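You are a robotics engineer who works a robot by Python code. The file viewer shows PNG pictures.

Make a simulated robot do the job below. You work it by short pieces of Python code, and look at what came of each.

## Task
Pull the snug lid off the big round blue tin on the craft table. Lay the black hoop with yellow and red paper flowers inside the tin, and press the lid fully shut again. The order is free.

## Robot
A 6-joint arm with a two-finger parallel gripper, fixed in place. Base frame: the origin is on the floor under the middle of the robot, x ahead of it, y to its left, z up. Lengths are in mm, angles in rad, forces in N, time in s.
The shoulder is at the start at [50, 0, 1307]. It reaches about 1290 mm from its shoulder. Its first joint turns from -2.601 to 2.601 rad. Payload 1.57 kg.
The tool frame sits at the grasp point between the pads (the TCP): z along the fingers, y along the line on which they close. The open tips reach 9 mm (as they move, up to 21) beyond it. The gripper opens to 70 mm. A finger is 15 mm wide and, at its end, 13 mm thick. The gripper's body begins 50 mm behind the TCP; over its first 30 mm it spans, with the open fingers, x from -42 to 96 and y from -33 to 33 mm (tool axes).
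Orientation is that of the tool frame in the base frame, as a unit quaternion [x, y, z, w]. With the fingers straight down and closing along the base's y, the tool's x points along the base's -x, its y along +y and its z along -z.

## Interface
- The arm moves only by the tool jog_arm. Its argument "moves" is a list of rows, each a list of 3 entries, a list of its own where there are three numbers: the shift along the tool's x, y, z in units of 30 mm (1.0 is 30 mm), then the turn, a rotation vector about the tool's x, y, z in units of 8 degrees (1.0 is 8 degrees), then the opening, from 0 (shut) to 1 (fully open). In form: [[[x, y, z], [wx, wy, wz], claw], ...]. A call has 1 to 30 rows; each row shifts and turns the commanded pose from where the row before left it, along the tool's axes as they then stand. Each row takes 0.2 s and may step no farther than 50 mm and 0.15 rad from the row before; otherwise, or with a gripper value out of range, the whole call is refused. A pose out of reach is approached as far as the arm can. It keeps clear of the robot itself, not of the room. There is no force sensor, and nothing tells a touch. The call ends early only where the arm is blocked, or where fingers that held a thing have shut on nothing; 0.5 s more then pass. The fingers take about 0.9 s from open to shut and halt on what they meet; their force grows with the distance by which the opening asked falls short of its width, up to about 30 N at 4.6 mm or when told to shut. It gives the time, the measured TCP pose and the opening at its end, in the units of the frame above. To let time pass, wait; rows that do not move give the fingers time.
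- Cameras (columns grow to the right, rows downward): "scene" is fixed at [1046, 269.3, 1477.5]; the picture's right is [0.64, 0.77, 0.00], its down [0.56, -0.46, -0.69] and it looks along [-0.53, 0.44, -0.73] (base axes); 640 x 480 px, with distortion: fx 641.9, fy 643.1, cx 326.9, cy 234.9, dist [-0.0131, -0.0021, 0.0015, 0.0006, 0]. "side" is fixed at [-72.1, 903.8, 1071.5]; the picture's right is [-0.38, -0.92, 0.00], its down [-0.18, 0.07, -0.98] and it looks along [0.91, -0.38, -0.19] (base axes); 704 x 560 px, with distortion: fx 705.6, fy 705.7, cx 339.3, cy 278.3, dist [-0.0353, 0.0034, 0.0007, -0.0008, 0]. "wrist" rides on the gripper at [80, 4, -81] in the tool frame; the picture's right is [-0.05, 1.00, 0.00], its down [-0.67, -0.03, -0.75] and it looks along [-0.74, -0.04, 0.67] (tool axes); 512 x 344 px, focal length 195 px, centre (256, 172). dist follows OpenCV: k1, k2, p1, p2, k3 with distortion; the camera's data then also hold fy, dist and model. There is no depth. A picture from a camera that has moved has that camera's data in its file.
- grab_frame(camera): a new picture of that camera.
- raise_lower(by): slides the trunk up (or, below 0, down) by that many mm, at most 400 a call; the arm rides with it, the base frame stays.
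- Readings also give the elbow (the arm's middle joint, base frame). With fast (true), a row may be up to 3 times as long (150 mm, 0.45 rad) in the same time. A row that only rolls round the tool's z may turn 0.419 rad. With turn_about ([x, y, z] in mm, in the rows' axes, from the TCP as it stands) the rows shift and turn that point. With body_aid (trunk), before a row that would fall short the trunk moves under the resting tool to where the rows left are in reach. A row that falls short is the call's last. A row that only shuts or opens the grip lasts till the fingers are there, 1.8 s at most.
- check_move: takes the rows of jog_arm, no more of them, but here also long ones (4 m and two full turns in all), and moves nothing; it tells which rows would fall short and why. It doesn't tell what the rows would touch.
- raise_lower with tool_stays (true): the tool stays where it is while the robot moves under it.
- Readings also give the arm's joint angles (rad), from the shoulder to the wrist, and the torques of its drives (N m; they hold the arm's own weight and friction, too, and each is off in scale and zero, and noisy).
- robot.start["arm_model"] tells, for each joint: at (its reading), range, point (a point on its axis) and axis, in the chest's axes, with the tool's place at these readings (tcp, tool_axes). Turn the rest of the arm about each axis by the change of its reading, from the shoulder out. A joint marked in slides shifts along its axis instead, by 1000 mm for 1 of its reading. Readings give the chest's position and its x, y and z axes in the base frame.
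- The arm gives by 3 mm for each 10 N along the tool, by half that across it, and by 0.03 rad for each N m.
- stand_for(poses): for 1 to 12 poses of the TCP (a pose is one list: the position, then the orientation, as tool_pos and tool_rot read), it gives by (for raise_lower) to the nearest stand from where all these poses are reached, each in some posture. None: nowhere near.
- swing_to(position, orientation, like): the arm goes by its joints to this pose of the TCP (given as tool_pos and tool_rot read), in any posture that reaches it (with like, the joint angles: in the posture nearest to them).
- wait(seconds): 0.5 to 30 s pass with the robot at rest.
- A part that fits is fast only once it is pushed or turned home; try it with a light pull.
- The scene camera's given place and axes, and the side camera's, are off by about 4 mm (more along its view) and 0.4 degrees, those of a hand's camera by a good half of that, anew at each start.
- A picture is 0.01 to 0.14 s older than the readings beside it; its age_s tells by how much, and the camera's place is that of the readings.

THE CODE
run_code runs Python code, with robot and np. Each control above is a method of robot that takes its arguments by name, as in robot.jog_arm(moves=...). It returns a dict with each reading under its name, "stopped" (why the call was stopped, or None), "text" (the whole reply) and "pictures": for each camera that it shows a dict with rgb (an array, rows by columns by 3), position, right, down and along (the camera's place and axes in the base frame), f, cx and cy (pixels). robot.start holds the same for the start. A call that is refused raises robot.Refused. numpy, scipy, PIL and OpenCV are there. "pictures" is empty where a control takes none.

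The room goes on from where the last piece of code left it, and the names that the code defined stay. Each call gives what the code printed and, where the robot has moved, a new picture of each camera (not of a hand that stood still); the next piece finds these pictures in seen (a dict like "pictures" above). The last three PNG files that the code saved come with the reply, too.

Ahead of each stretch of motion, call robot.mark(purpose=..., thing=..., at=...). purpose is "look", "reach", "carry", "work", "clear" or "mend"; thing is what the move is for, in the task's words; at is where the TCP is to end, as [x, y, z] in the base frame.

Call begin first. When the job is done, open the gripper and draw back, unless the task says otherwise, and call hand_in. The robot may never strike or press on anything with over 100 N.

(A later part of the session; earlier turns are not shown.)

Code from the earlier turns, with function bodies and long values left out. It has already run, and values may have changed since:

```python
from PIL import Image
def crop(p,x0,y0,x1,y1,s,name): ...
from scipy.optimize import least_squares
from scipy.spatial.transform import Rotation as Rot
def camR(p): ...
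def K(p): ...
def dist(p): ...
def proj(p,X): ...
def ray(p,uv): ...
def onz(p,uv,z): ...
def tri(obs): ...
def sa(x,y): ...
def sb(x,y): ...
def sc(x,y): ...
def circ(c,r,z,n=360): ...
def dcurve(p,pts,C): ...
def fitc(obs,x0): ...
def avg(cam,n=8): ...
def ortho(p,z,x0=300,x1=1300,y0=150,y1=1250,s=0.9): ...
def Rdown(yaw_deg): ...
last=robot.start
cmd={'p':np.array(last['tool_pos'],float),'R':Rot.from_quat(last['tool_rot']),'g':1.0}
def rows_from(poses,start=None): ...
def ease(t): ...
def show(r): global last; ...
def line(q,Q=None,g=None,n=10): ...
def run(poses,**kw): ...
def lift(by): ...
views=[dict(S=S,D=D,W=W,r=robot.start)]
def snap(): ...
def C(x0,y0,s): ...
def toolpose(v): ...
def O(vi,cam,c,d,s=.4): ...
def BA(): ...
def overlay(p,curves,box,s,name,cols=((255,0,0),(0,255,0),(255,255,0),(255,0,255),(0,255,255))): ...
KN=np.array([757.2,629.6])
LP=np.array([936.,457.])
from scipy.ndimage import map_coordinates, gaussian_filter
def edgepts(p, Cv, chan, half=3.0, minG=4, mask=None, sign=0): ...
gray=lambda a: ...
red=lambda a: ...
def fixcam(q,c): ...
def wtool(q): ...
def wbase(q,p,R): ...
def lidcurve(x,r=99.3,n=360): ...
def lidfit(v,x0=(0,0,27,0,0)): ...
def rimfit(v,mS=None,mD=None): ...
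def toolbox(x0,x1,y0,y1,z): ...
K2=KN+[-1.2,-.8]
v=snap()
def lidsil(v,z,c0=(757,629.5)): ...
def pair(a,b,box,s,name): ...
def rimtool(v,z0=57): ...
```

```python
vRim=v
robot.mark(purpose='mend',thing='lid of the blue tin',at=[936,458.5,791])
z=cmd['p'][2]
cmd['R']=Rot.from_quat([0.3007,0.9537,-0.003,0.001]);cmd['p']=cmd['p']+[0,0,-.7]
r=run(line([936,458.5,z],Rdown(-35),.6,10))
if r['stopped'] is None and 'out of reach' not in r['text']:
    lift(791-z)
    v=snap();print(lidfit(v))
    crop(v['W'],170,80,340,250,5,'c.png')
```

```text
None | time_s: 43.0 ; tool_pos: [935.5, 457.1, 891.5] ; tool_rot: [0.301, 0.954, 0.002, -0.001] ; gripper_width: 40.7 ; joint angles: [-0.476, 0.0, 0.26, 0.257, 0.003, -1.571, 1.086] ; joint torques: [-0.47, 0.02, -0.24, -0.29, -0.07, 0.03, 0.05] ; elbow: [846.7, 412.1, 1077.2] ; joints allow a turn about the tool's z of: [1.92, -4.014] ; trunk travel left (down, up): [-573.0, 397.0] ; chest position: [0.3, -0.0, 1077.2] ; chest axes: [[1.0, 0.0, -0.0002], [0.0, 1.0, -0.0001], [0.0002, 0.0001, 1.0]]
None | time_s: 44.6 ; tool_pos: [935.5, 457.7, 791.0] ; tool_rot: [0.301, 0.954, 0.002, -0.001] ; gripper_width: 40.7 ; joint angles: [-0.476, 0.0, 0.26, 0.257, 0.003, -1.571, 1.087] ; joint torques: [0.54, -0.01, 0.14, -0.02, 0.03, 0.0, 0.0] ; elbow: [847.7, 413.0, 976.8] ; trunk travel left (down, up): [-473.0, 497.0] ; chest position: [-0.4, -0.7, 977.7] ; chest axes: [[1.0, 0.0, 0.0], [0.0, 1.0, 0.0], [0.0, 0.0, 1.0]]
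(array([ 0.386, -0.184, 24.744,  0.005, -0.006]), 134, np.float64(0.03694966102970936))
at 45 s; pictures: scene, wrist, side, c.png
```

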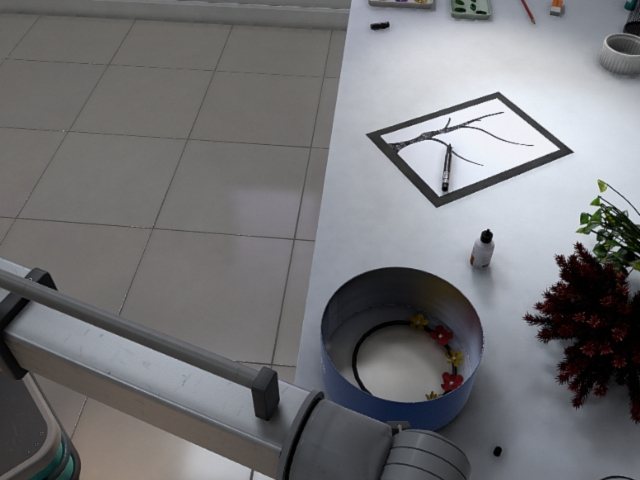

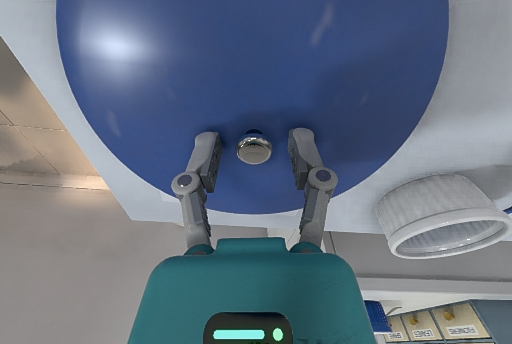

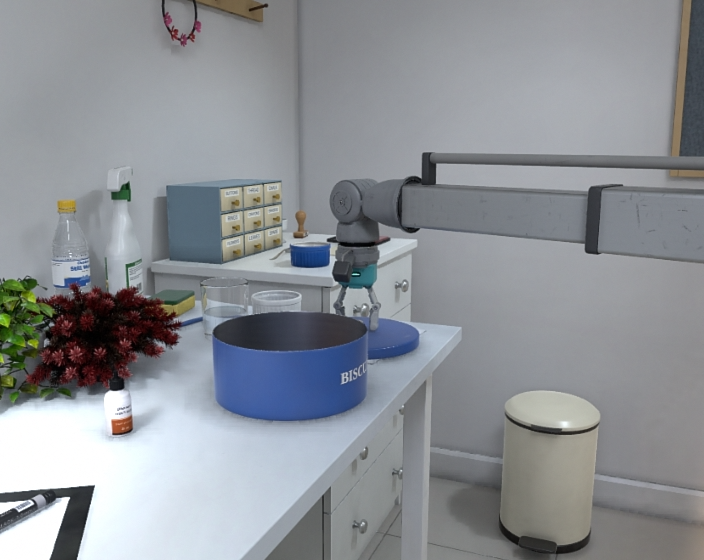

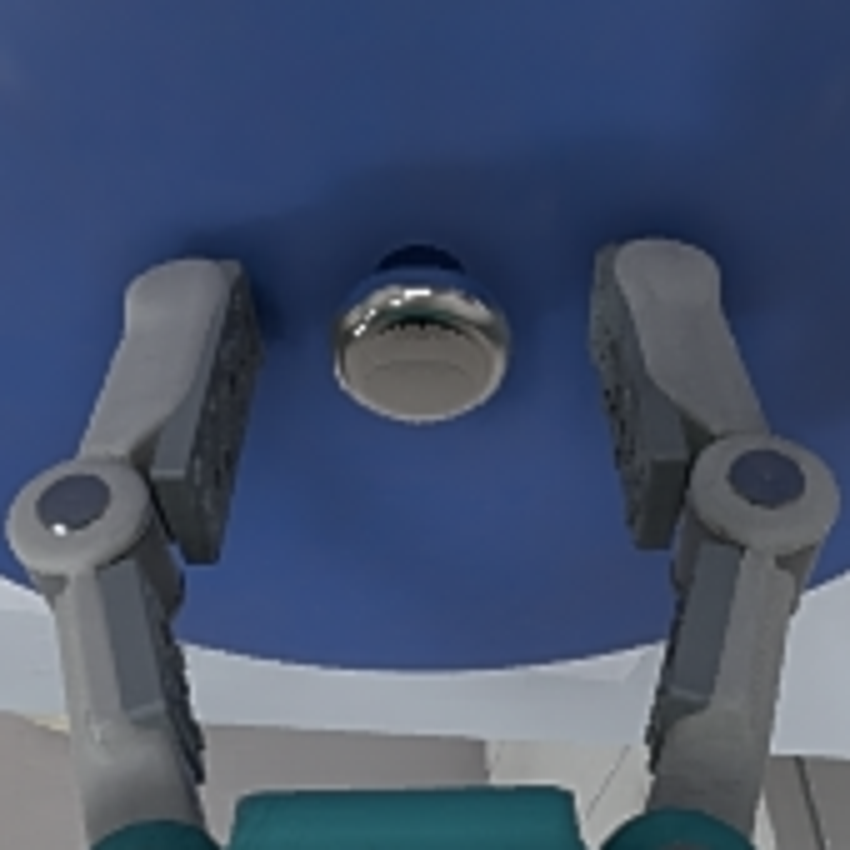

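```python
r=run([(cmd['p'],cmd['R'],0)]*3)
v=snap();print(lidfit(v),lidfit(views[3]))
pair(views[3]['W'],v['W'],(185,115,325,200),7,'c.png')
```

```text
None | time_s: 45.9 ; tool_pos: [935.7, 457.6, 790.9] ; tool_rot: [0.301, 0.954, 0.001, -0.002] ; gripper_width: 20.1 ; joint angles: [-0.476, 0.0, 0.26, 0.257, 0.003, -1.571, 1.087] ; joint torques: [-0.25, 0.0, -0.29, -0.38, 0.05, 0.03, 0.01] ; elbow: [847.7, 413.0, 976.8] ; joints allow a turn about the tool's z of: [1.92, -4.014] ; trunk travel left (down, up): [-473.0, 497.0] ; chest position: [-0.2, -0.6, 977.9] ; chest axes: [[1.0, 0.0, -0.0002], [0.0, 1.0, -0.0001], [0.0002, 0.0001, 1.0]]
(array([ 0.428,  0.1  , 25.108,  0.004, -0.007]), 137, np.float64(0.042897199903179084)) (array([-0.174,  0.446, 25.115,  0.006, -0.005]), 138, np.float64(0.04186974139835395))
at 46 s; pictures: scene, wrist, side, c.png
```

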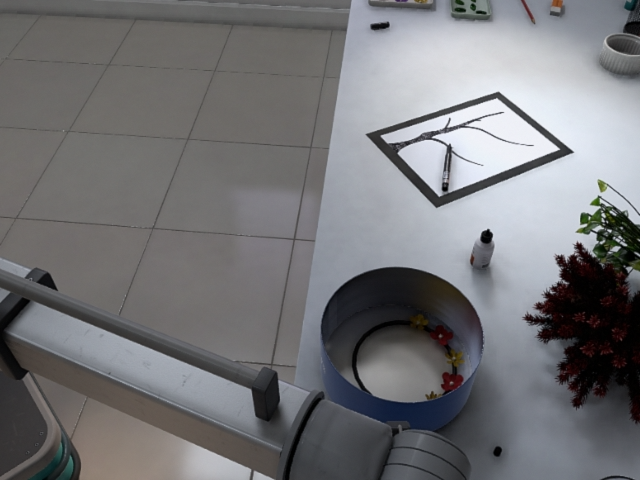

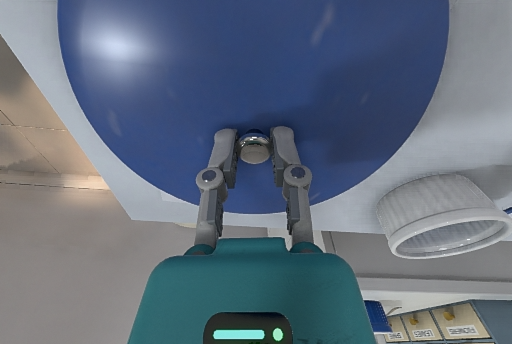

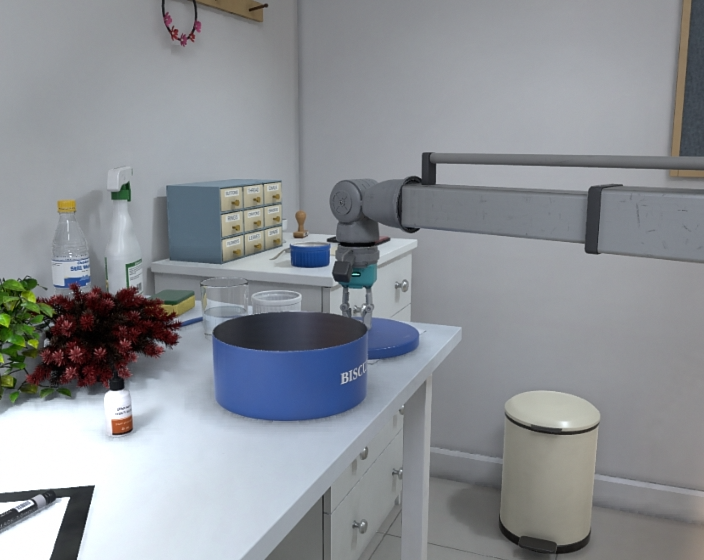

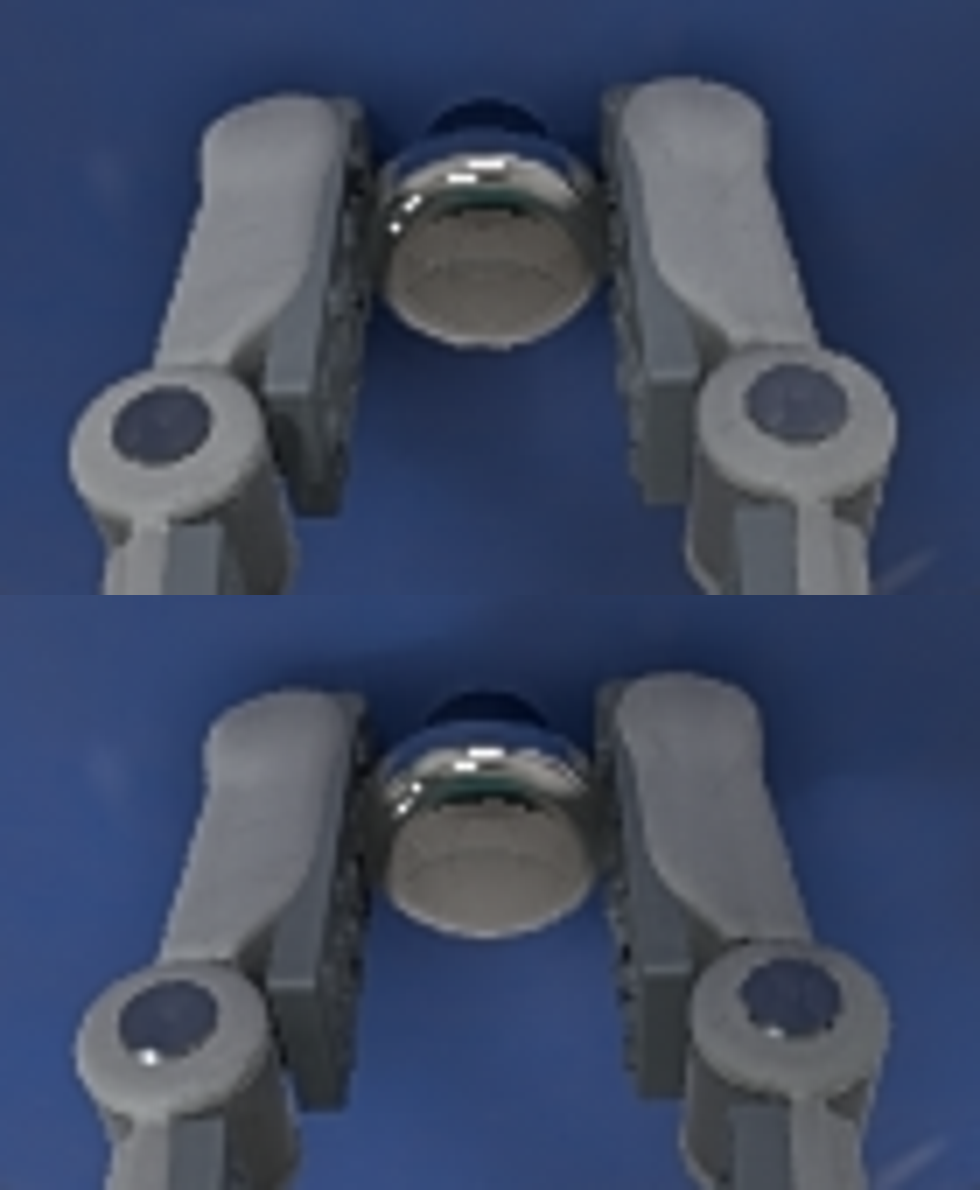

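```python
K2=KN+[-1.2,-.8]-Rdown(-35).apply([.6,-.35,0])[:2]+[0,.3]
robot.mark(purpose='carry',thing='lid of the blue tin',at=[*K2,860])
r=lift(98)
v=snap();lf=lidfit(v);print(lf)
if r['stopped'] is None and r['gripper_width']>17 and abs(lf[0][2]-25.1)<2:
    r=run(line([*K2,cmd['p'][2]],None,0,12))
    v=snap();print(lidfit(v));print('lifted before',lidsil(views[4],865));print('now',lidsil(v,864))
    crop(v['D'],190,250,390,430,5,'b.png')
    crop(v['S'],300,220,520,450,4,'a.png')
```

```text
None | time_s: 47.6 ; tool_pos: [936.0, 456.7, 890.7] ; tool_rot: [0.301, 0.954, 0.001, -0.001] ; gripper_width: 20.1 ; joint angles: [-0.476, 0.0, 0.26, 0.257, 0.002, -1.571, 1.087] ; joint torques: [-0.22, 0.01, 0.15, 0.06, 0.01, -0.07, 0.0] ; elbow: [848.2, 410.8, 1075.4] ; trunk travel left (down, up): [-571.0, 399.0] ; chest position: [0.3, 0.0, 1076.0] ; chest axes: [[1.0, 0.0, -0.0004], [0.0, 1.0, -0.0001], [0.0004, 0.0001, 1.0]]
(array([ 0.474,  0.264, 25.15 ,  0.005, -0.007]), 137, np.float64(0.05385695801583389))
None | time_s: 50.2 ; tool_pos: [754.9, 628.5, 890.5] ; tool_rot: [0.301, 0.954, 0.001, -0.001] ; gripper_width: 20.1 ; joint angles: [-0.728, 0.0, 0.234, 0.23, 0.002, -1.571, 1.337] ; joint torques: [0.71, 0.03, -0.14, 0.24, 0.02, -0.04, 0.02] ; elbow: [681.5, 559.7, 1077.9] ; joints allow a turn about the tool's z of: [1.571, -4.189] ; trunk travel left (down, up): [-571.0, 399.0] ; chest position: [-0.0, 0.1, 1076.3] ; chest axes: [[1.0, 0.0, -0.0001], [0.0, 1.0, -0.0002], [0.0001, 0.0002, 1.0]]
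(array([ 0.376,  0.424, 25.156,  0.006, -0.007]), 136, np.float64(0.05415336104408944))
lifted before (array([756.963, 629.155, 865.34 ,  99.527]), 80, 81, np.float64(0.15548592729939922))
now (array([756.59 , 627.809, 864.41 ,  99.578]), 82, 87, np.float64(0.12227482089929521))
at 50 s; pictures: scene, wrist, side, b.png, a.png
```

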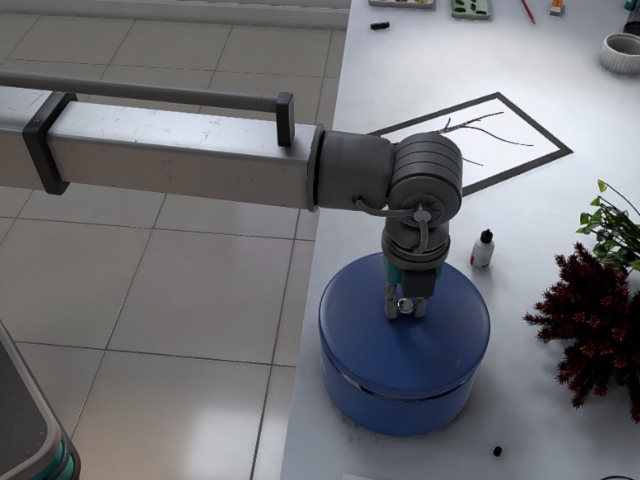

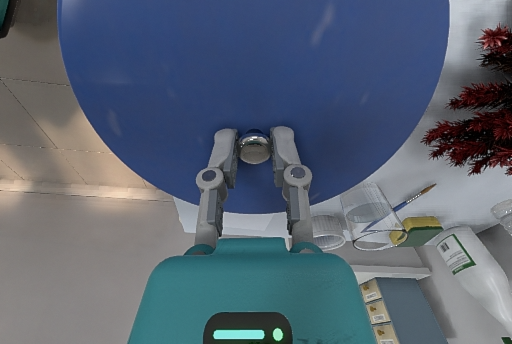

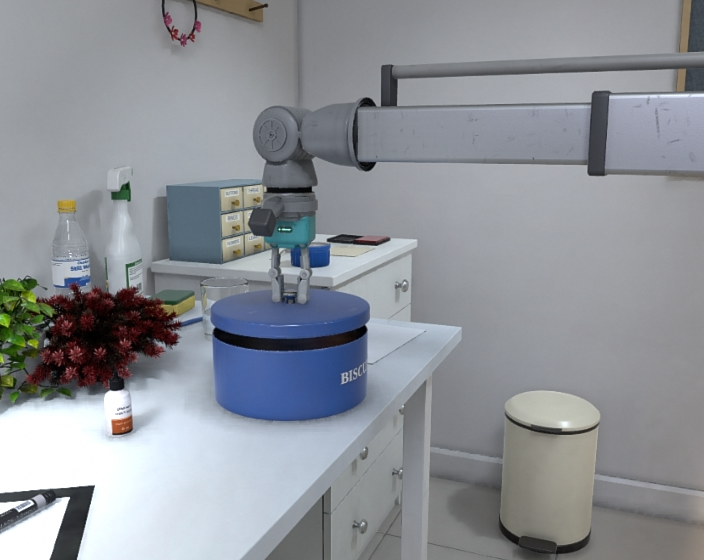

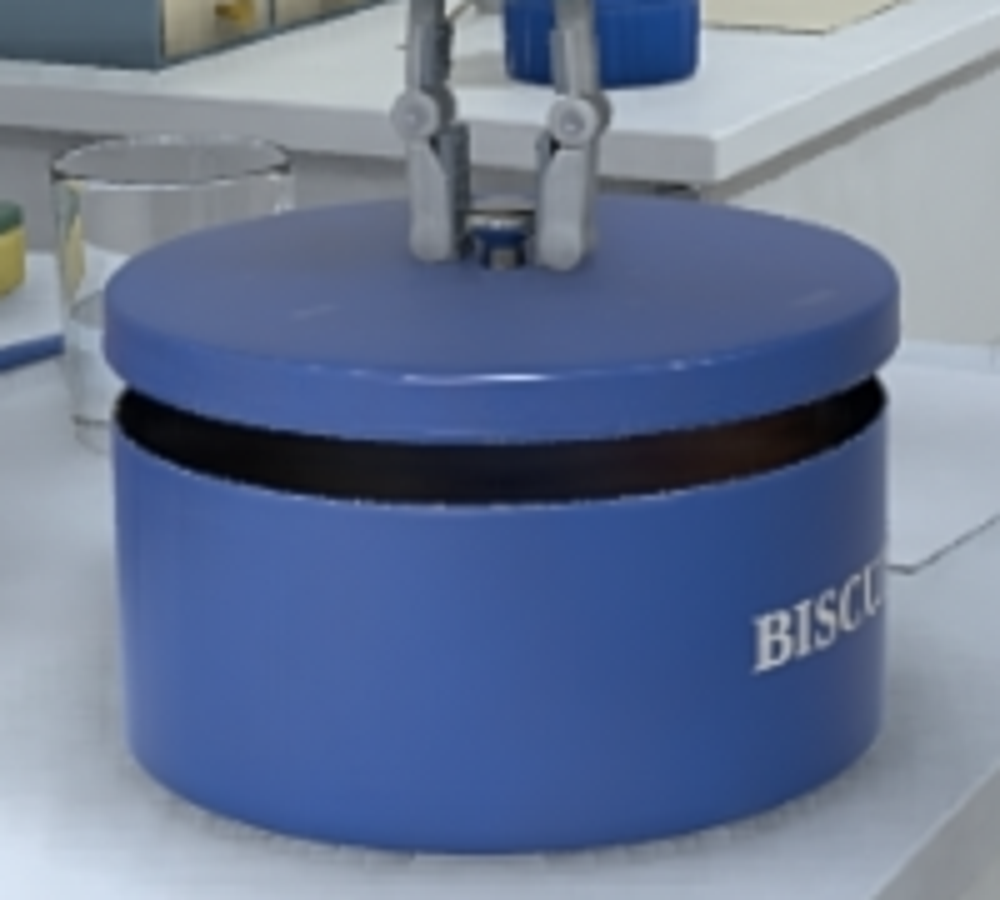

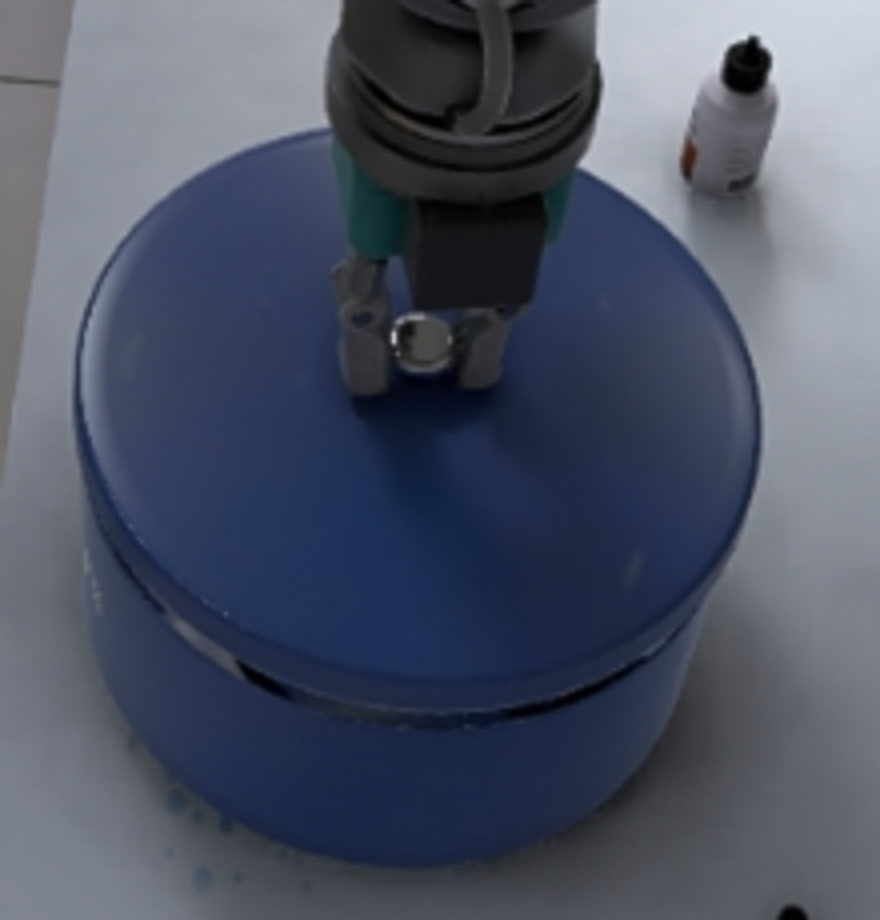

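```python
robot.mark(purpose='work',thing='lid of the blue tin',at=[755.8,629,855])
r=run([(cmd['p']+[-.85,.85,0],cmd['R'],0)])
v=snap();ls=lidsil(v,864);print('now',ls)
if np.linalg.norm(ls[0][:2]-[755.7,628.7])<1.0:
    lift(-29.5)
    v=snap();print(lidfit(v));print('closed before',lidsil(views[3],835));print('now',lidsil(v,835.5,(756,629)))
    pair(views[3]['D'],v['D'],(195,295,385,375),7,'b.png')
```

```text
None | time_s: 50.7 ; tool_pos: [754.6, 628.9, 890.3] ; tool_rot: [0.301, 0.954, 0.001, -0.002] ; gripper_width: 20.1 ; joint angles: [-0.728, 0.0, 0.234, 0.23, 0.003, -1.571, 1.339] ; joint torques: [-0.26, 0.0, -0.14, 0.23, -0.06, -0.01, 0.03] ; elbow: [680.0, 563.8, 1077.1] ; joints allow a turn about the tool's z of: [1.571, -4.189] ; trunk travel left (down, up): [-571.0, 399.0] ; chest position: [0.1, 0.1, 1076.3] ; chest axes: [[1.0, 0.0, -0.0002], [0.0, 1.0, -0.0002], [0.0002, 0.0002, 1.0]]
now (array([755.301, 627.959, 864.35 ,  99.662]), 77, 86, np.float64(0.12865415040788405))
None | time_s: 51.5 ; tool_pos: [755.5, 627.0, 861.5] ; tool_rot: [0.301, 0.954, 0.001, -0.002] ; gripper_width: 20.1 ; joint angles: [-0.728, 0.0, 0.234, 0.23, 0.003, -1.571, 1.339] ; joint torques: [0.06, 0.0, 0.9, 0.71, 0.11, 0.01, -0.01] ; elbow: [682.5, 561.4, 1047.7] ; trunk travel left (down, up): [-542.0, 428.0] ; chest position: [0.5, -0.2, 1046.2] ; chest axes: [[1.0, 0.0, 0.0002], [0.0, 1.0, 0.0001], [-0.0002, -0.0001, 1.0]]
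(array([ 0.257,  0.459, 24.889,  0.007, -0.005]), 136, np.float64(0.0462842542254375))
closed before (array([756.801, 629.973, 835.204,  99.215]), 80, 101, np.float64(0.15026345697922147))
now (array([755.312, 628.92 , 835.557,  99.188]), 81, 101, np.float64(0.1397126982566268))
at 52 s; pictures: scene, wrist, side, b.png
```

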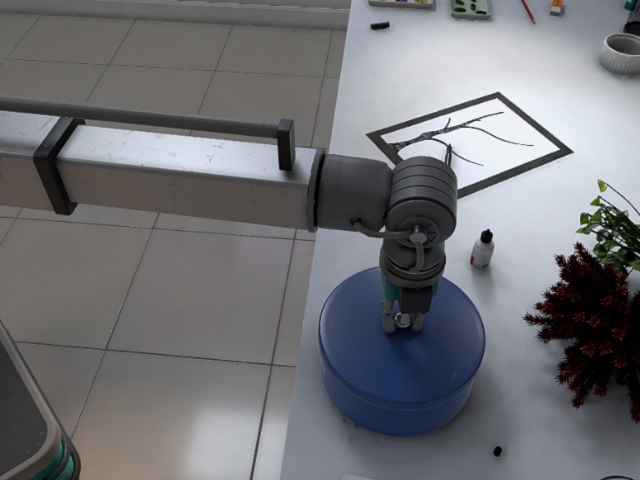

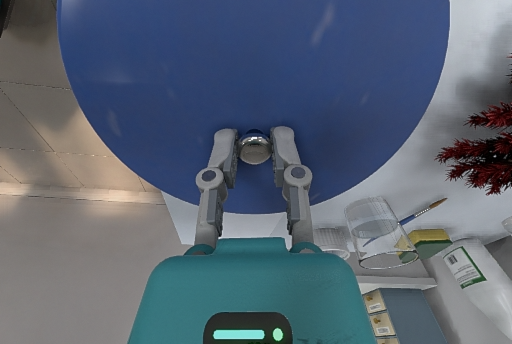

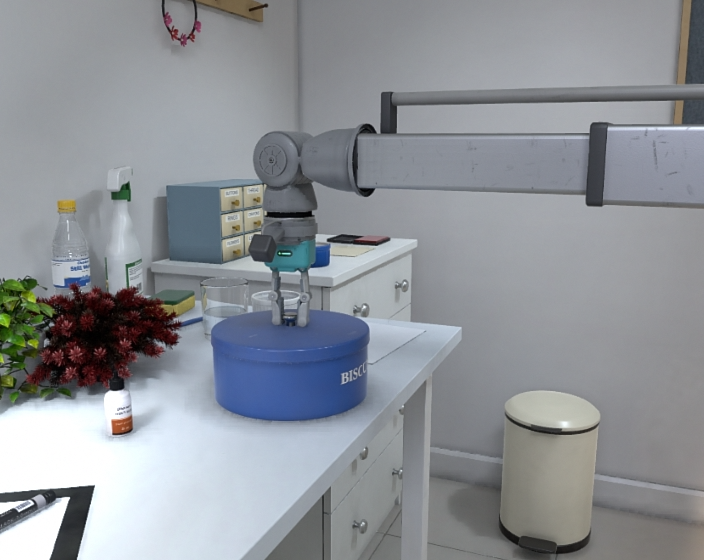

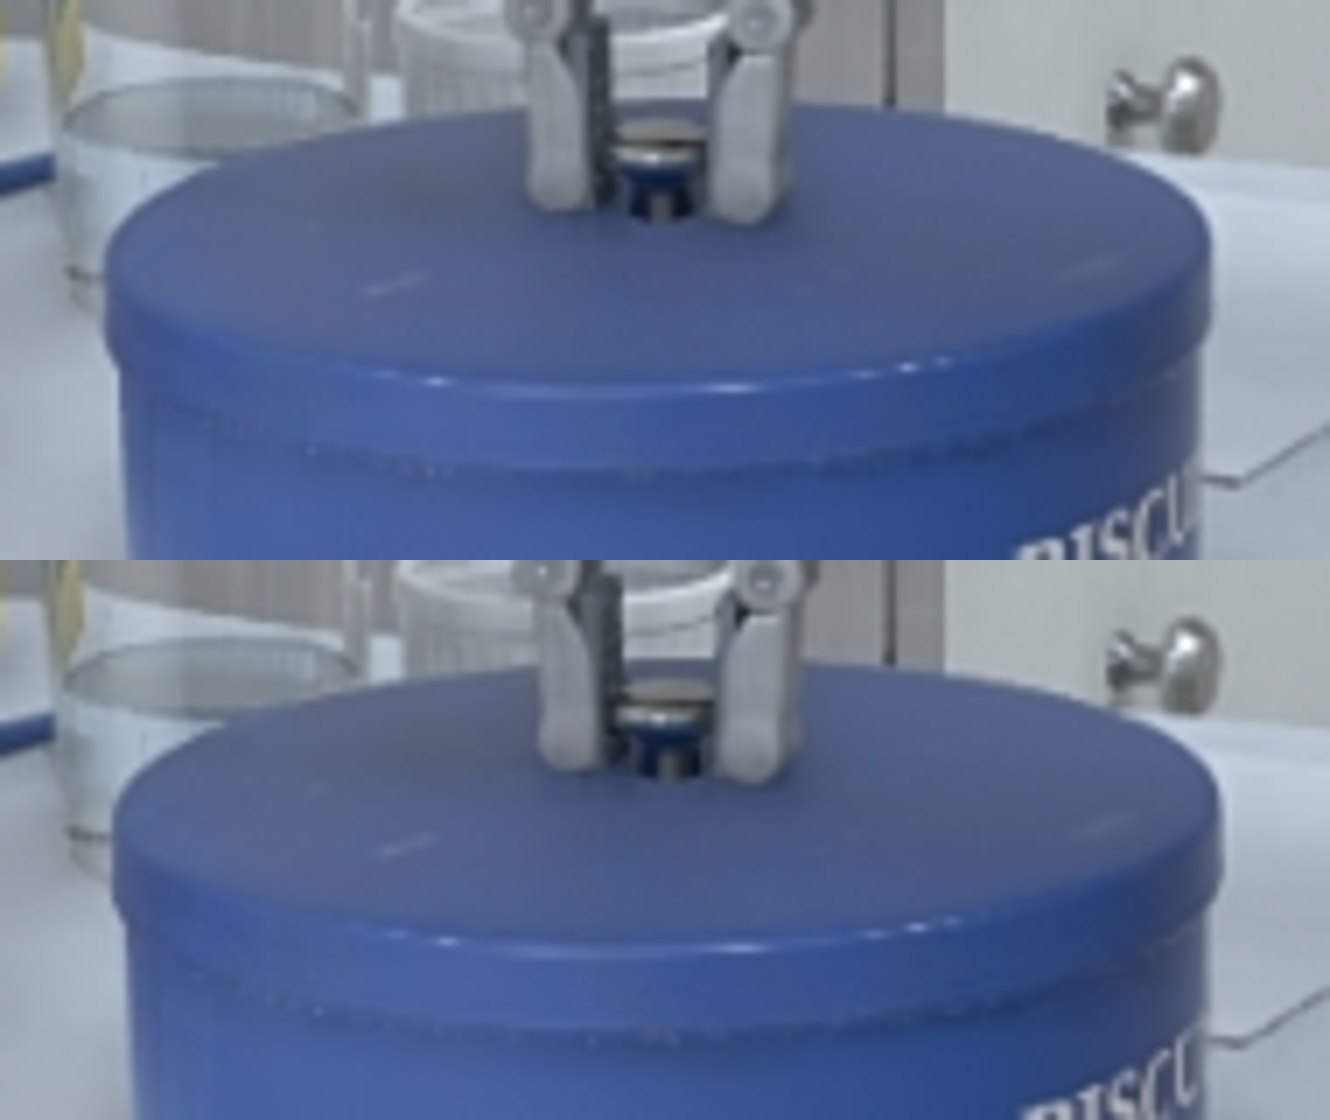

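```python
robot.mark(purpose='work',thing='lid of the blue tin',at=[755.5,628.8,856])
lift(-5)
v=snap();print(lidfit(v));print('now',lidsil(v,835.2,(755.5,629)))
pair(views[3]['D'],v['D'],(195,295,385,375),7,'b.png')
```

```text
None | time_s: 52.1 ; tool_pos: [754.6, 628.4, 860.3] ; tool_rot: [0.301, 0.954, 0.003, 0.0] ; gripper_width: 20.1 ; joint angles: [-0.728, 0.0, 0.234, 0.232, 0.003, -1.569, 1.339] ; joint torques: [-0.41, 0.02, -4.71, -4.73, -0.06, -0.93, 0.02] ; elbow: [682.5, 563.3, 1043.4] ; trunk travel left (down, up): [-537.0, 433.0] ; chest position: [-1.9, -0.8, 1043.2] ; chest axes: [[1.0, 0.0, 0.002], [0.0, 1.0, 0.0015], [-0.002, -0.0015, 1.0]]
(array([ 0.389,  0.367, 24.481,  0.012, -0.005]), 138, np.float64(0.052530294541616486))
now (array([755.066, 628.673, 834.44 ,  99.209]), 81, 101, np.float64(0.14490243472703734))
at 52 s; pictures: scene, wrist, side, b.png
```

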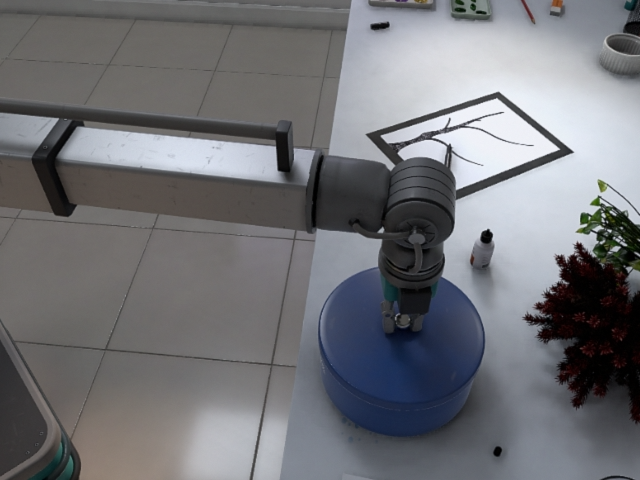

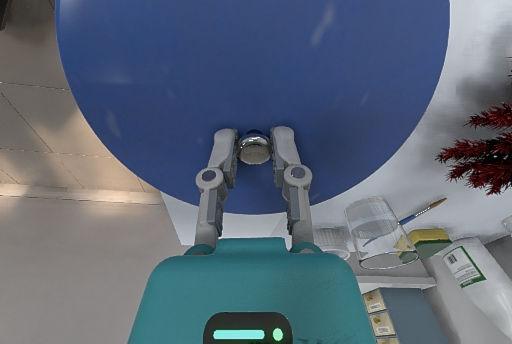

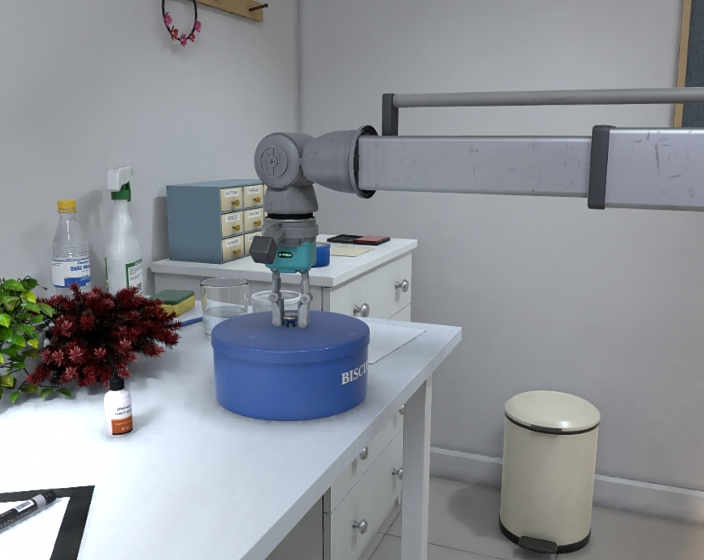

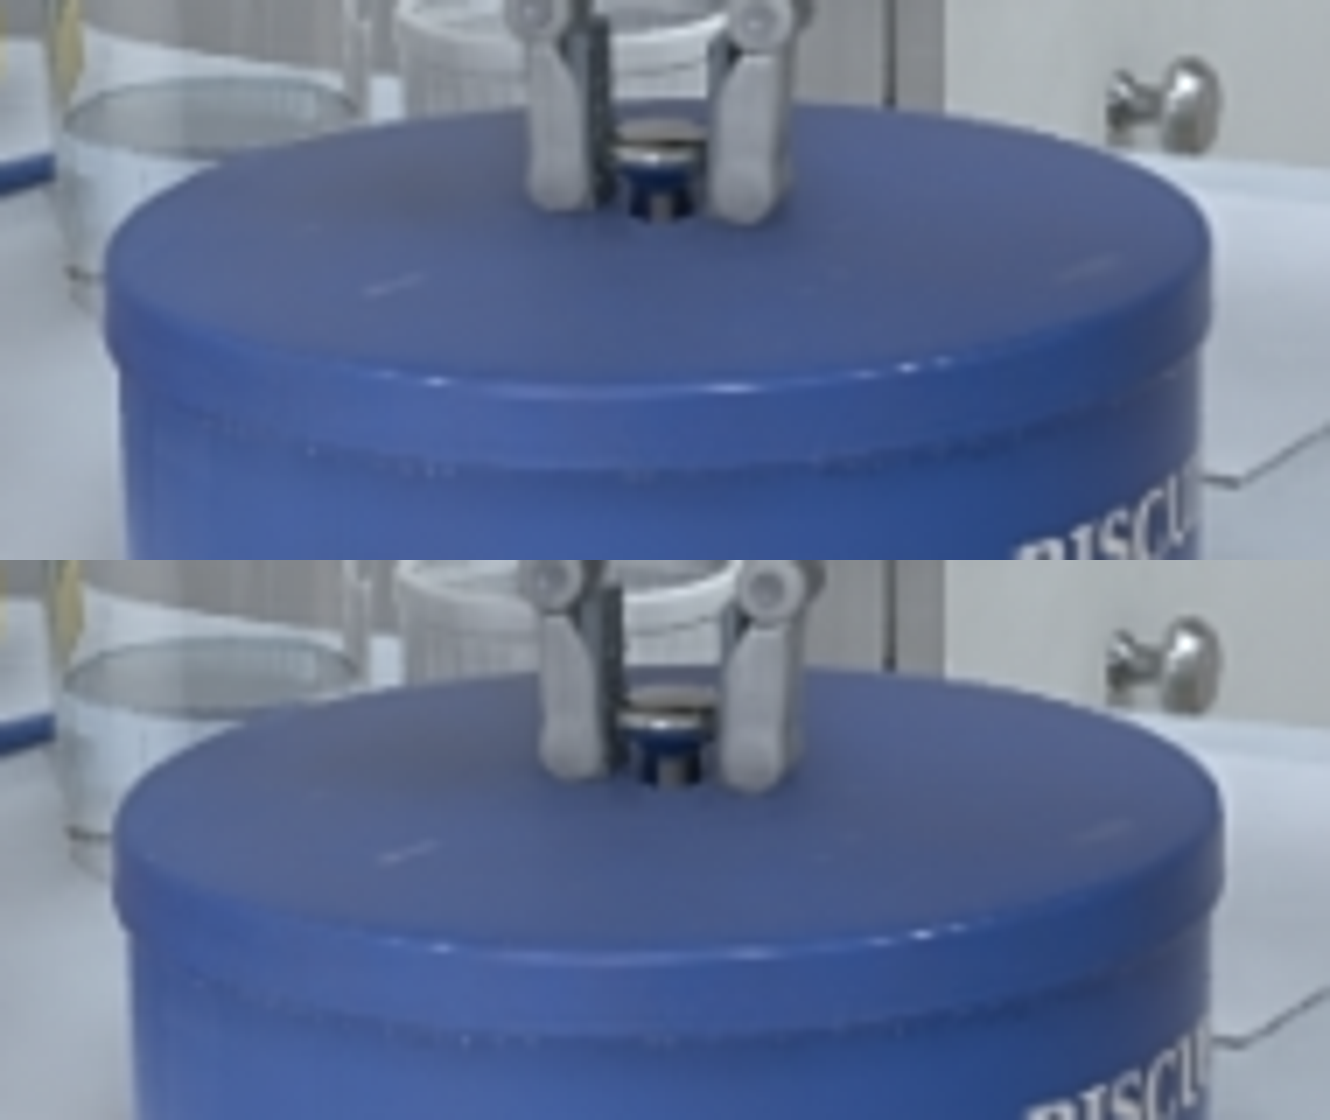

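```python
lift(-3)
v=snap();print(lidfit(v));print('pressed',lidsil(v,834.4,(755,628.6)))
slip=25.15-lidfit(v)[0][2];print('lid moved up in the pads',slip)
```

```text
the arm was blocked; the commanded pose is now the measured one | time_s: 53.0 ; tool_pos: [754.6, 628.5, 860.0] ; tool_rot: [0.301, 0.954, 0.001, 0.001] ; gripper_width: 20.1 ; joint angles: [-0.728, 0.0, 0.236, 0.232, 0.002, -1.571, 1.339] ; joint torques: [1.0, 0.01, 0.74, 0.42, -0.07, -0.03, -0.01] ; elbow: [683.5, 561.2, 1043.5] ; trunk travel left (down, up): [-536.0, 434.0] ; chest position: [-4.2, -3.5, 1041.8] ; chest axes: [[1.0, 0.0, 0.0032], [0.0, 1.0, 0.0025], [-0.0032, -0.0025, 1.0]] ; stopped: the arm was blocked; the commanded pose is now the measured one
(array([ 0.36 ,  0.406, 24.143,  0.01 , -0.003]), 135, np.float64(0.04055952255760652))
pressed (array([755.077, 628.587, 834.341,  99.32 ]), 81, 100, np.float64(0.15139079980737505))
lid moved up in the pads 1.0068457702580034
at 53 s; pictures: scene, wrist, side
```

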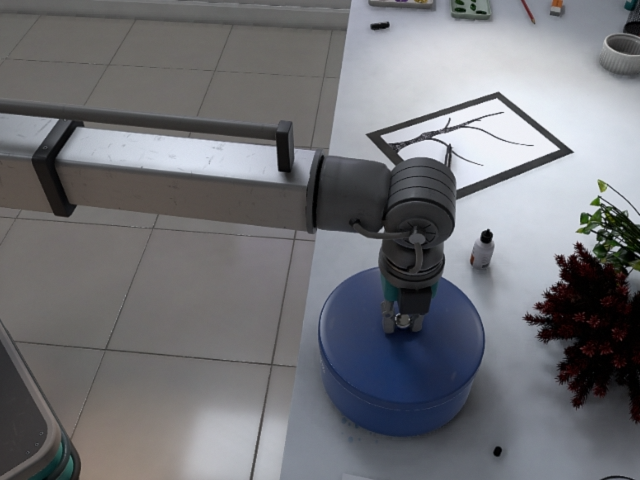

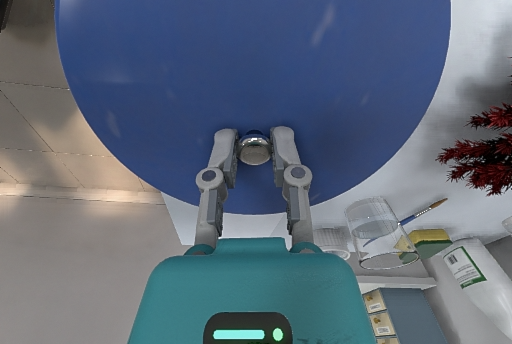

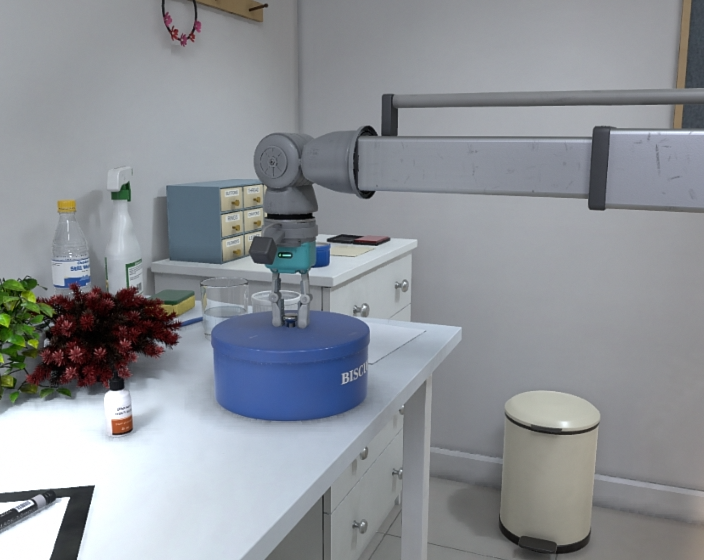

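```python
robot.mark(purpose='work',thing='lid of the blue tin',at=[755.5,628.8,861])
def state():
    v=snap();a=np.array(last['chest axes'])
    print('tilt',round(a[0,2]*.77+a[1,2]*.64,5),'in hand',lidfit(v)[0],'lid',lidsil(v,834.6,(755.8,629.2))[0]);return v
lift(5)
v=state()
```

```text
None | time_s: 53.7 ; tool_pos: [756.8, 630.8, 858.6] ; tool_rot: [0.3, 0.954, 0.001, -0.001] ; gripper_width: 20.1 ; joint angles: [-0.728, 0.0, 0.236, 0.232, 0.002, -1.571, 1.339] ; joint torques: [-0.68, -0.01, 1.88, 1.69, 0.12, 0.29, 0.01] ; elbow: [682.1, 566.4, 1046.9] ; trunk travel left (down, up): [-541.0, 429.0] ; chest position: [0.0, 0.0, 1045.4] ; chest axes: [[1.0, 0.0, 0.0003], [0.0, 1.0, 0.0003], [-0.0003, -0.0003, 1.0]]
tilt 0.00042 in hand [ 0.336  0.393 24.193  0.007 -0.005] lid [757.029 629.765 835.125  99.294]
at 54 s; pictures: scene, wrist, side
```

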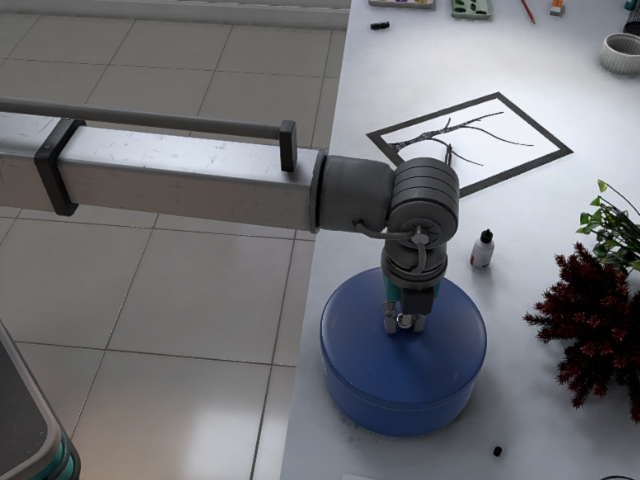

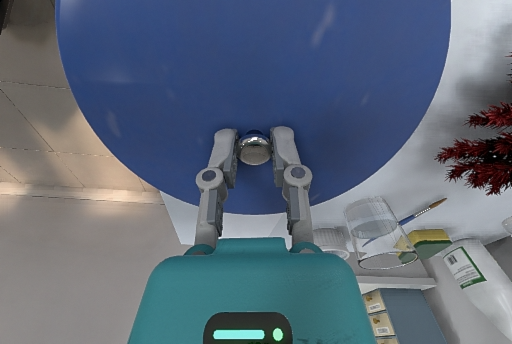

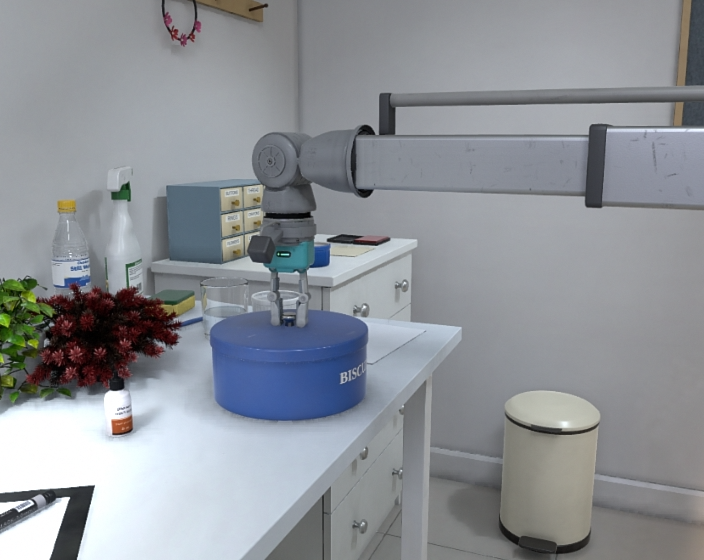

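```python
lift(1.0)
v=state()
```

```text
None | time_s: 54.4 ; tool_pos: [757.4, 630.7, 860.8] ; tool_rot: [0.3, 0.954, 0.001, -0.001] ; gripper_width: 20.1 ; joint angles: [-0.728, 0.0, 0.236, 0.232, 0.002, -1.571, 1.339] ; joint torques: [-0.46, 0.03, 0.73, 0.55, -0.05, 0.05, 0.01] ; elbow: [682.8, 561.5, 1046.8] ; trunk travel left (down, up): [-542.0, 428.0] ; chest position: [0.2, 0.4, 1046.3] ; chest axes: [[1.0, 0.0, 0.0002], [0.0, 1.0, 0.0001], [-0.0002, -0.0001, 1.0]]
tilt 0.00022 in hand [ 0.348  0.389 24.216  0.006 -0.005] lid [757.929 630.774 835.7    99.624]
at 54 s; pictures: scene, wrist, side
```

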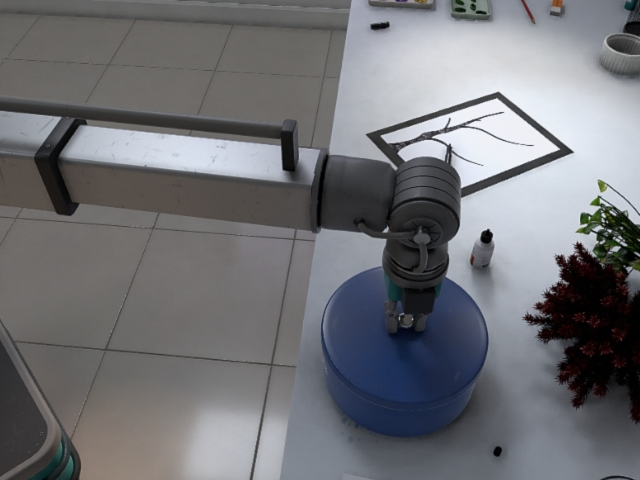

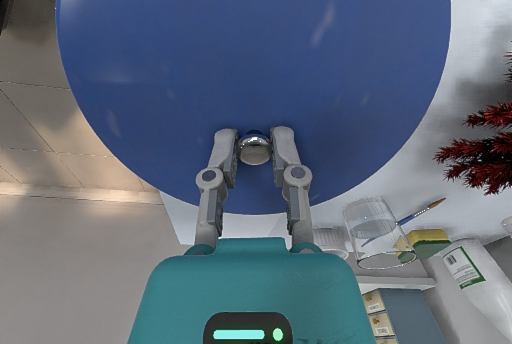

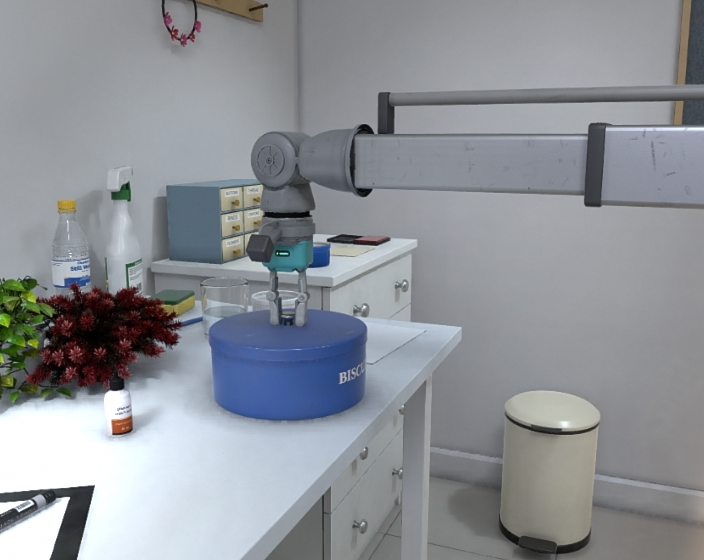

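```python
def lidsil2(v,x0,rfix=99.25):
    Sx,Dx=fixcam(v['S'],'S'),fixcam(v['D'],'D');y=np.array(x0,float)
    for it in range(2):
        x=np.r_[y,0,0];cS=proj(Sx,y)[0];cD=proj(Dx,y)[0]
        ES=edgepts(Sx,lidcurve(x,n=400),red,2.5,20,lambda q:q[1]<cS[1]+5 and abs(q[0]-cS[0]-8)>48)
        ED=edgepts(Dx,lidcurve(x,n=400),red,2.5,20,lambda q:q[1]<cD[1]+3 and abs(q[0]-cD[0])>24)
        y=least_squares(lambda y:np.r_[dcurve(Sx,ES,circ(y[:2],rfix,y[2])),dcurve(Dx,ED,circ(y[:2],rfix,y[2]))],y,loss='soft_l1',f_scale=.3).x
    return y
def shift(a,b,box):
    x0,y0,x1,y1=box;A=gaussian_filter(gray(a['rgb'].astype(float)),.8);B=gaussian_filter(gray(b['rgb'].astype(float)),.8)
    Y,X=np.mgrid[y0:y1,x0:x1].astype(float);a0=A[y0:y1,x0:x1]
    r=least_squares(lambda s:(map_coordinates(B,[Y+s[1],X+s[0]],order=3)*s[2]+s[3]-a0).ravel(),[0,0,1,0],diff_step=None,x_scale=[1,1,.1,10]);return r.x[:2]
for i in [0,2,3]+list(range(len(views)-5,len(views))):
    w=views[i];a=np.array(w['r']['chest axes'])
    print(i,'tilt',round(a[0,2]*.77+a[1,2]*.64,5),'lat',np.mean(w['r']['joint torques'][2:4]).round(2),'lid',lidsil2(w,[756.5,629.5,835]),'text',shift(views[3]['D'],w['D'],(338,364,362,388)),'knob',shift(views[3]['D'],w['D'],(284,311,296,328)),'foot',shift(views[3]['D'],w['D'],(230,408,345,423)))
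```

```text
0 tilt -6e-05 lat -0.08 lid [756.851 629.838 835.173] text [0.126 0.007] knob [ 0.235 -0.133] foot [-0.298  0.035]
2 tilt -0.00014 lat 0.24 lid [756.796 629.836 835.169] text [0.113 0.013] knob [ 0.321 -0.07 ] foot [0.181 0.023]
3 tilt 0.0 lat -0.33 lid [756.852 629.97  835.175] text [0. 0.] knob [0. 0.] foot [0. 0.]
20 tilt 0.00022 lat 0.8 lid [755.264 628.931 835.533] text [1.131 0.251] knob [ 1.14  -0.069] foot [1.247 0.412]
21 tilt 0.0025 lat -4.72 lid [755.016 628.687 834.428] text [1.565 0.335] knob [1.382 0.772] foot [1.76 0.53]
22 tilt 0.00406 lat 0.58 lid [754.972 628.668 834.406] text [1.586 0.337] knob [1.429 0.802] foot [1.799 0.541]
23 tilt 0.00042 lat 1.78 lid [756.955 629.847 835.174] text [ 0.046 -0.03 ] knob [ 0.2   -0.021] foot [0.279 0.065]
24 tilt 0.00022 lat 0.64 lid [757.701 631.127 835.97 ] text [-0.782 -0.102] knob [-1.061 -0.716] foot [-0.268  0.03 ]
at 54 s; pictures: none, as the robot has not moved
```

```python
def state():
    v=snap();a=np.array(last['chest axes'])
    print('tilt',round(a[0,2]*.77+a[1,2]*.64,5),'in hand',lidfit(v)[0],'lid',lidsil2(v,[757.2,630.6,last['tool_pos'][2]-25]),'text',shift(views[3]['D'],v['D'],(338,364,362,388)));return v
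robot.mark(purpose='work',thing='lid of the blue tin',at=[757.5,630.8,859])
r=lift(28)
v=state()
print('first lift',lidsil2(views[4],[757,629.5,865]))
crop(v['D'],190,250,390,430,5,'b.png')
```

```text
None | time_s: 55.3 ; tool_pos: [756.2, 629.3, 888.4] ; tool_rot: [0.3, 0.954, 0.001, -0.002] ; gripper_width: 20.1 ; joint angles: [-0.728, 0.0, 0.236, 0.232, 0.003, -1.571, 1.339] ; joint torques: [-0.18, -0.02, 0.05, 0.2, 0.01, -0.04, 0.0] ; elbow: [683.1, 563.7, 1074.0] ; trunk travel left (down, up): [-570.0, 400.0] ; chest position: [0.5, 0.6, 1074.7] ; chest axes: [[1.0, 0.0, -0.0003], [0.0, 1.0, -0.0002], [0.0003, 0.0002, 1.0]]
tilt -0.00036 in hand [ 0.373  0.405 24.253  0.007 -0.006] lid [757.865 630.718 864.426] text [-0.887 -0.12 ]
first lift [756.691 629.386 865.546]
at 55 s; pictures: scene, wrist, side, b.png
```

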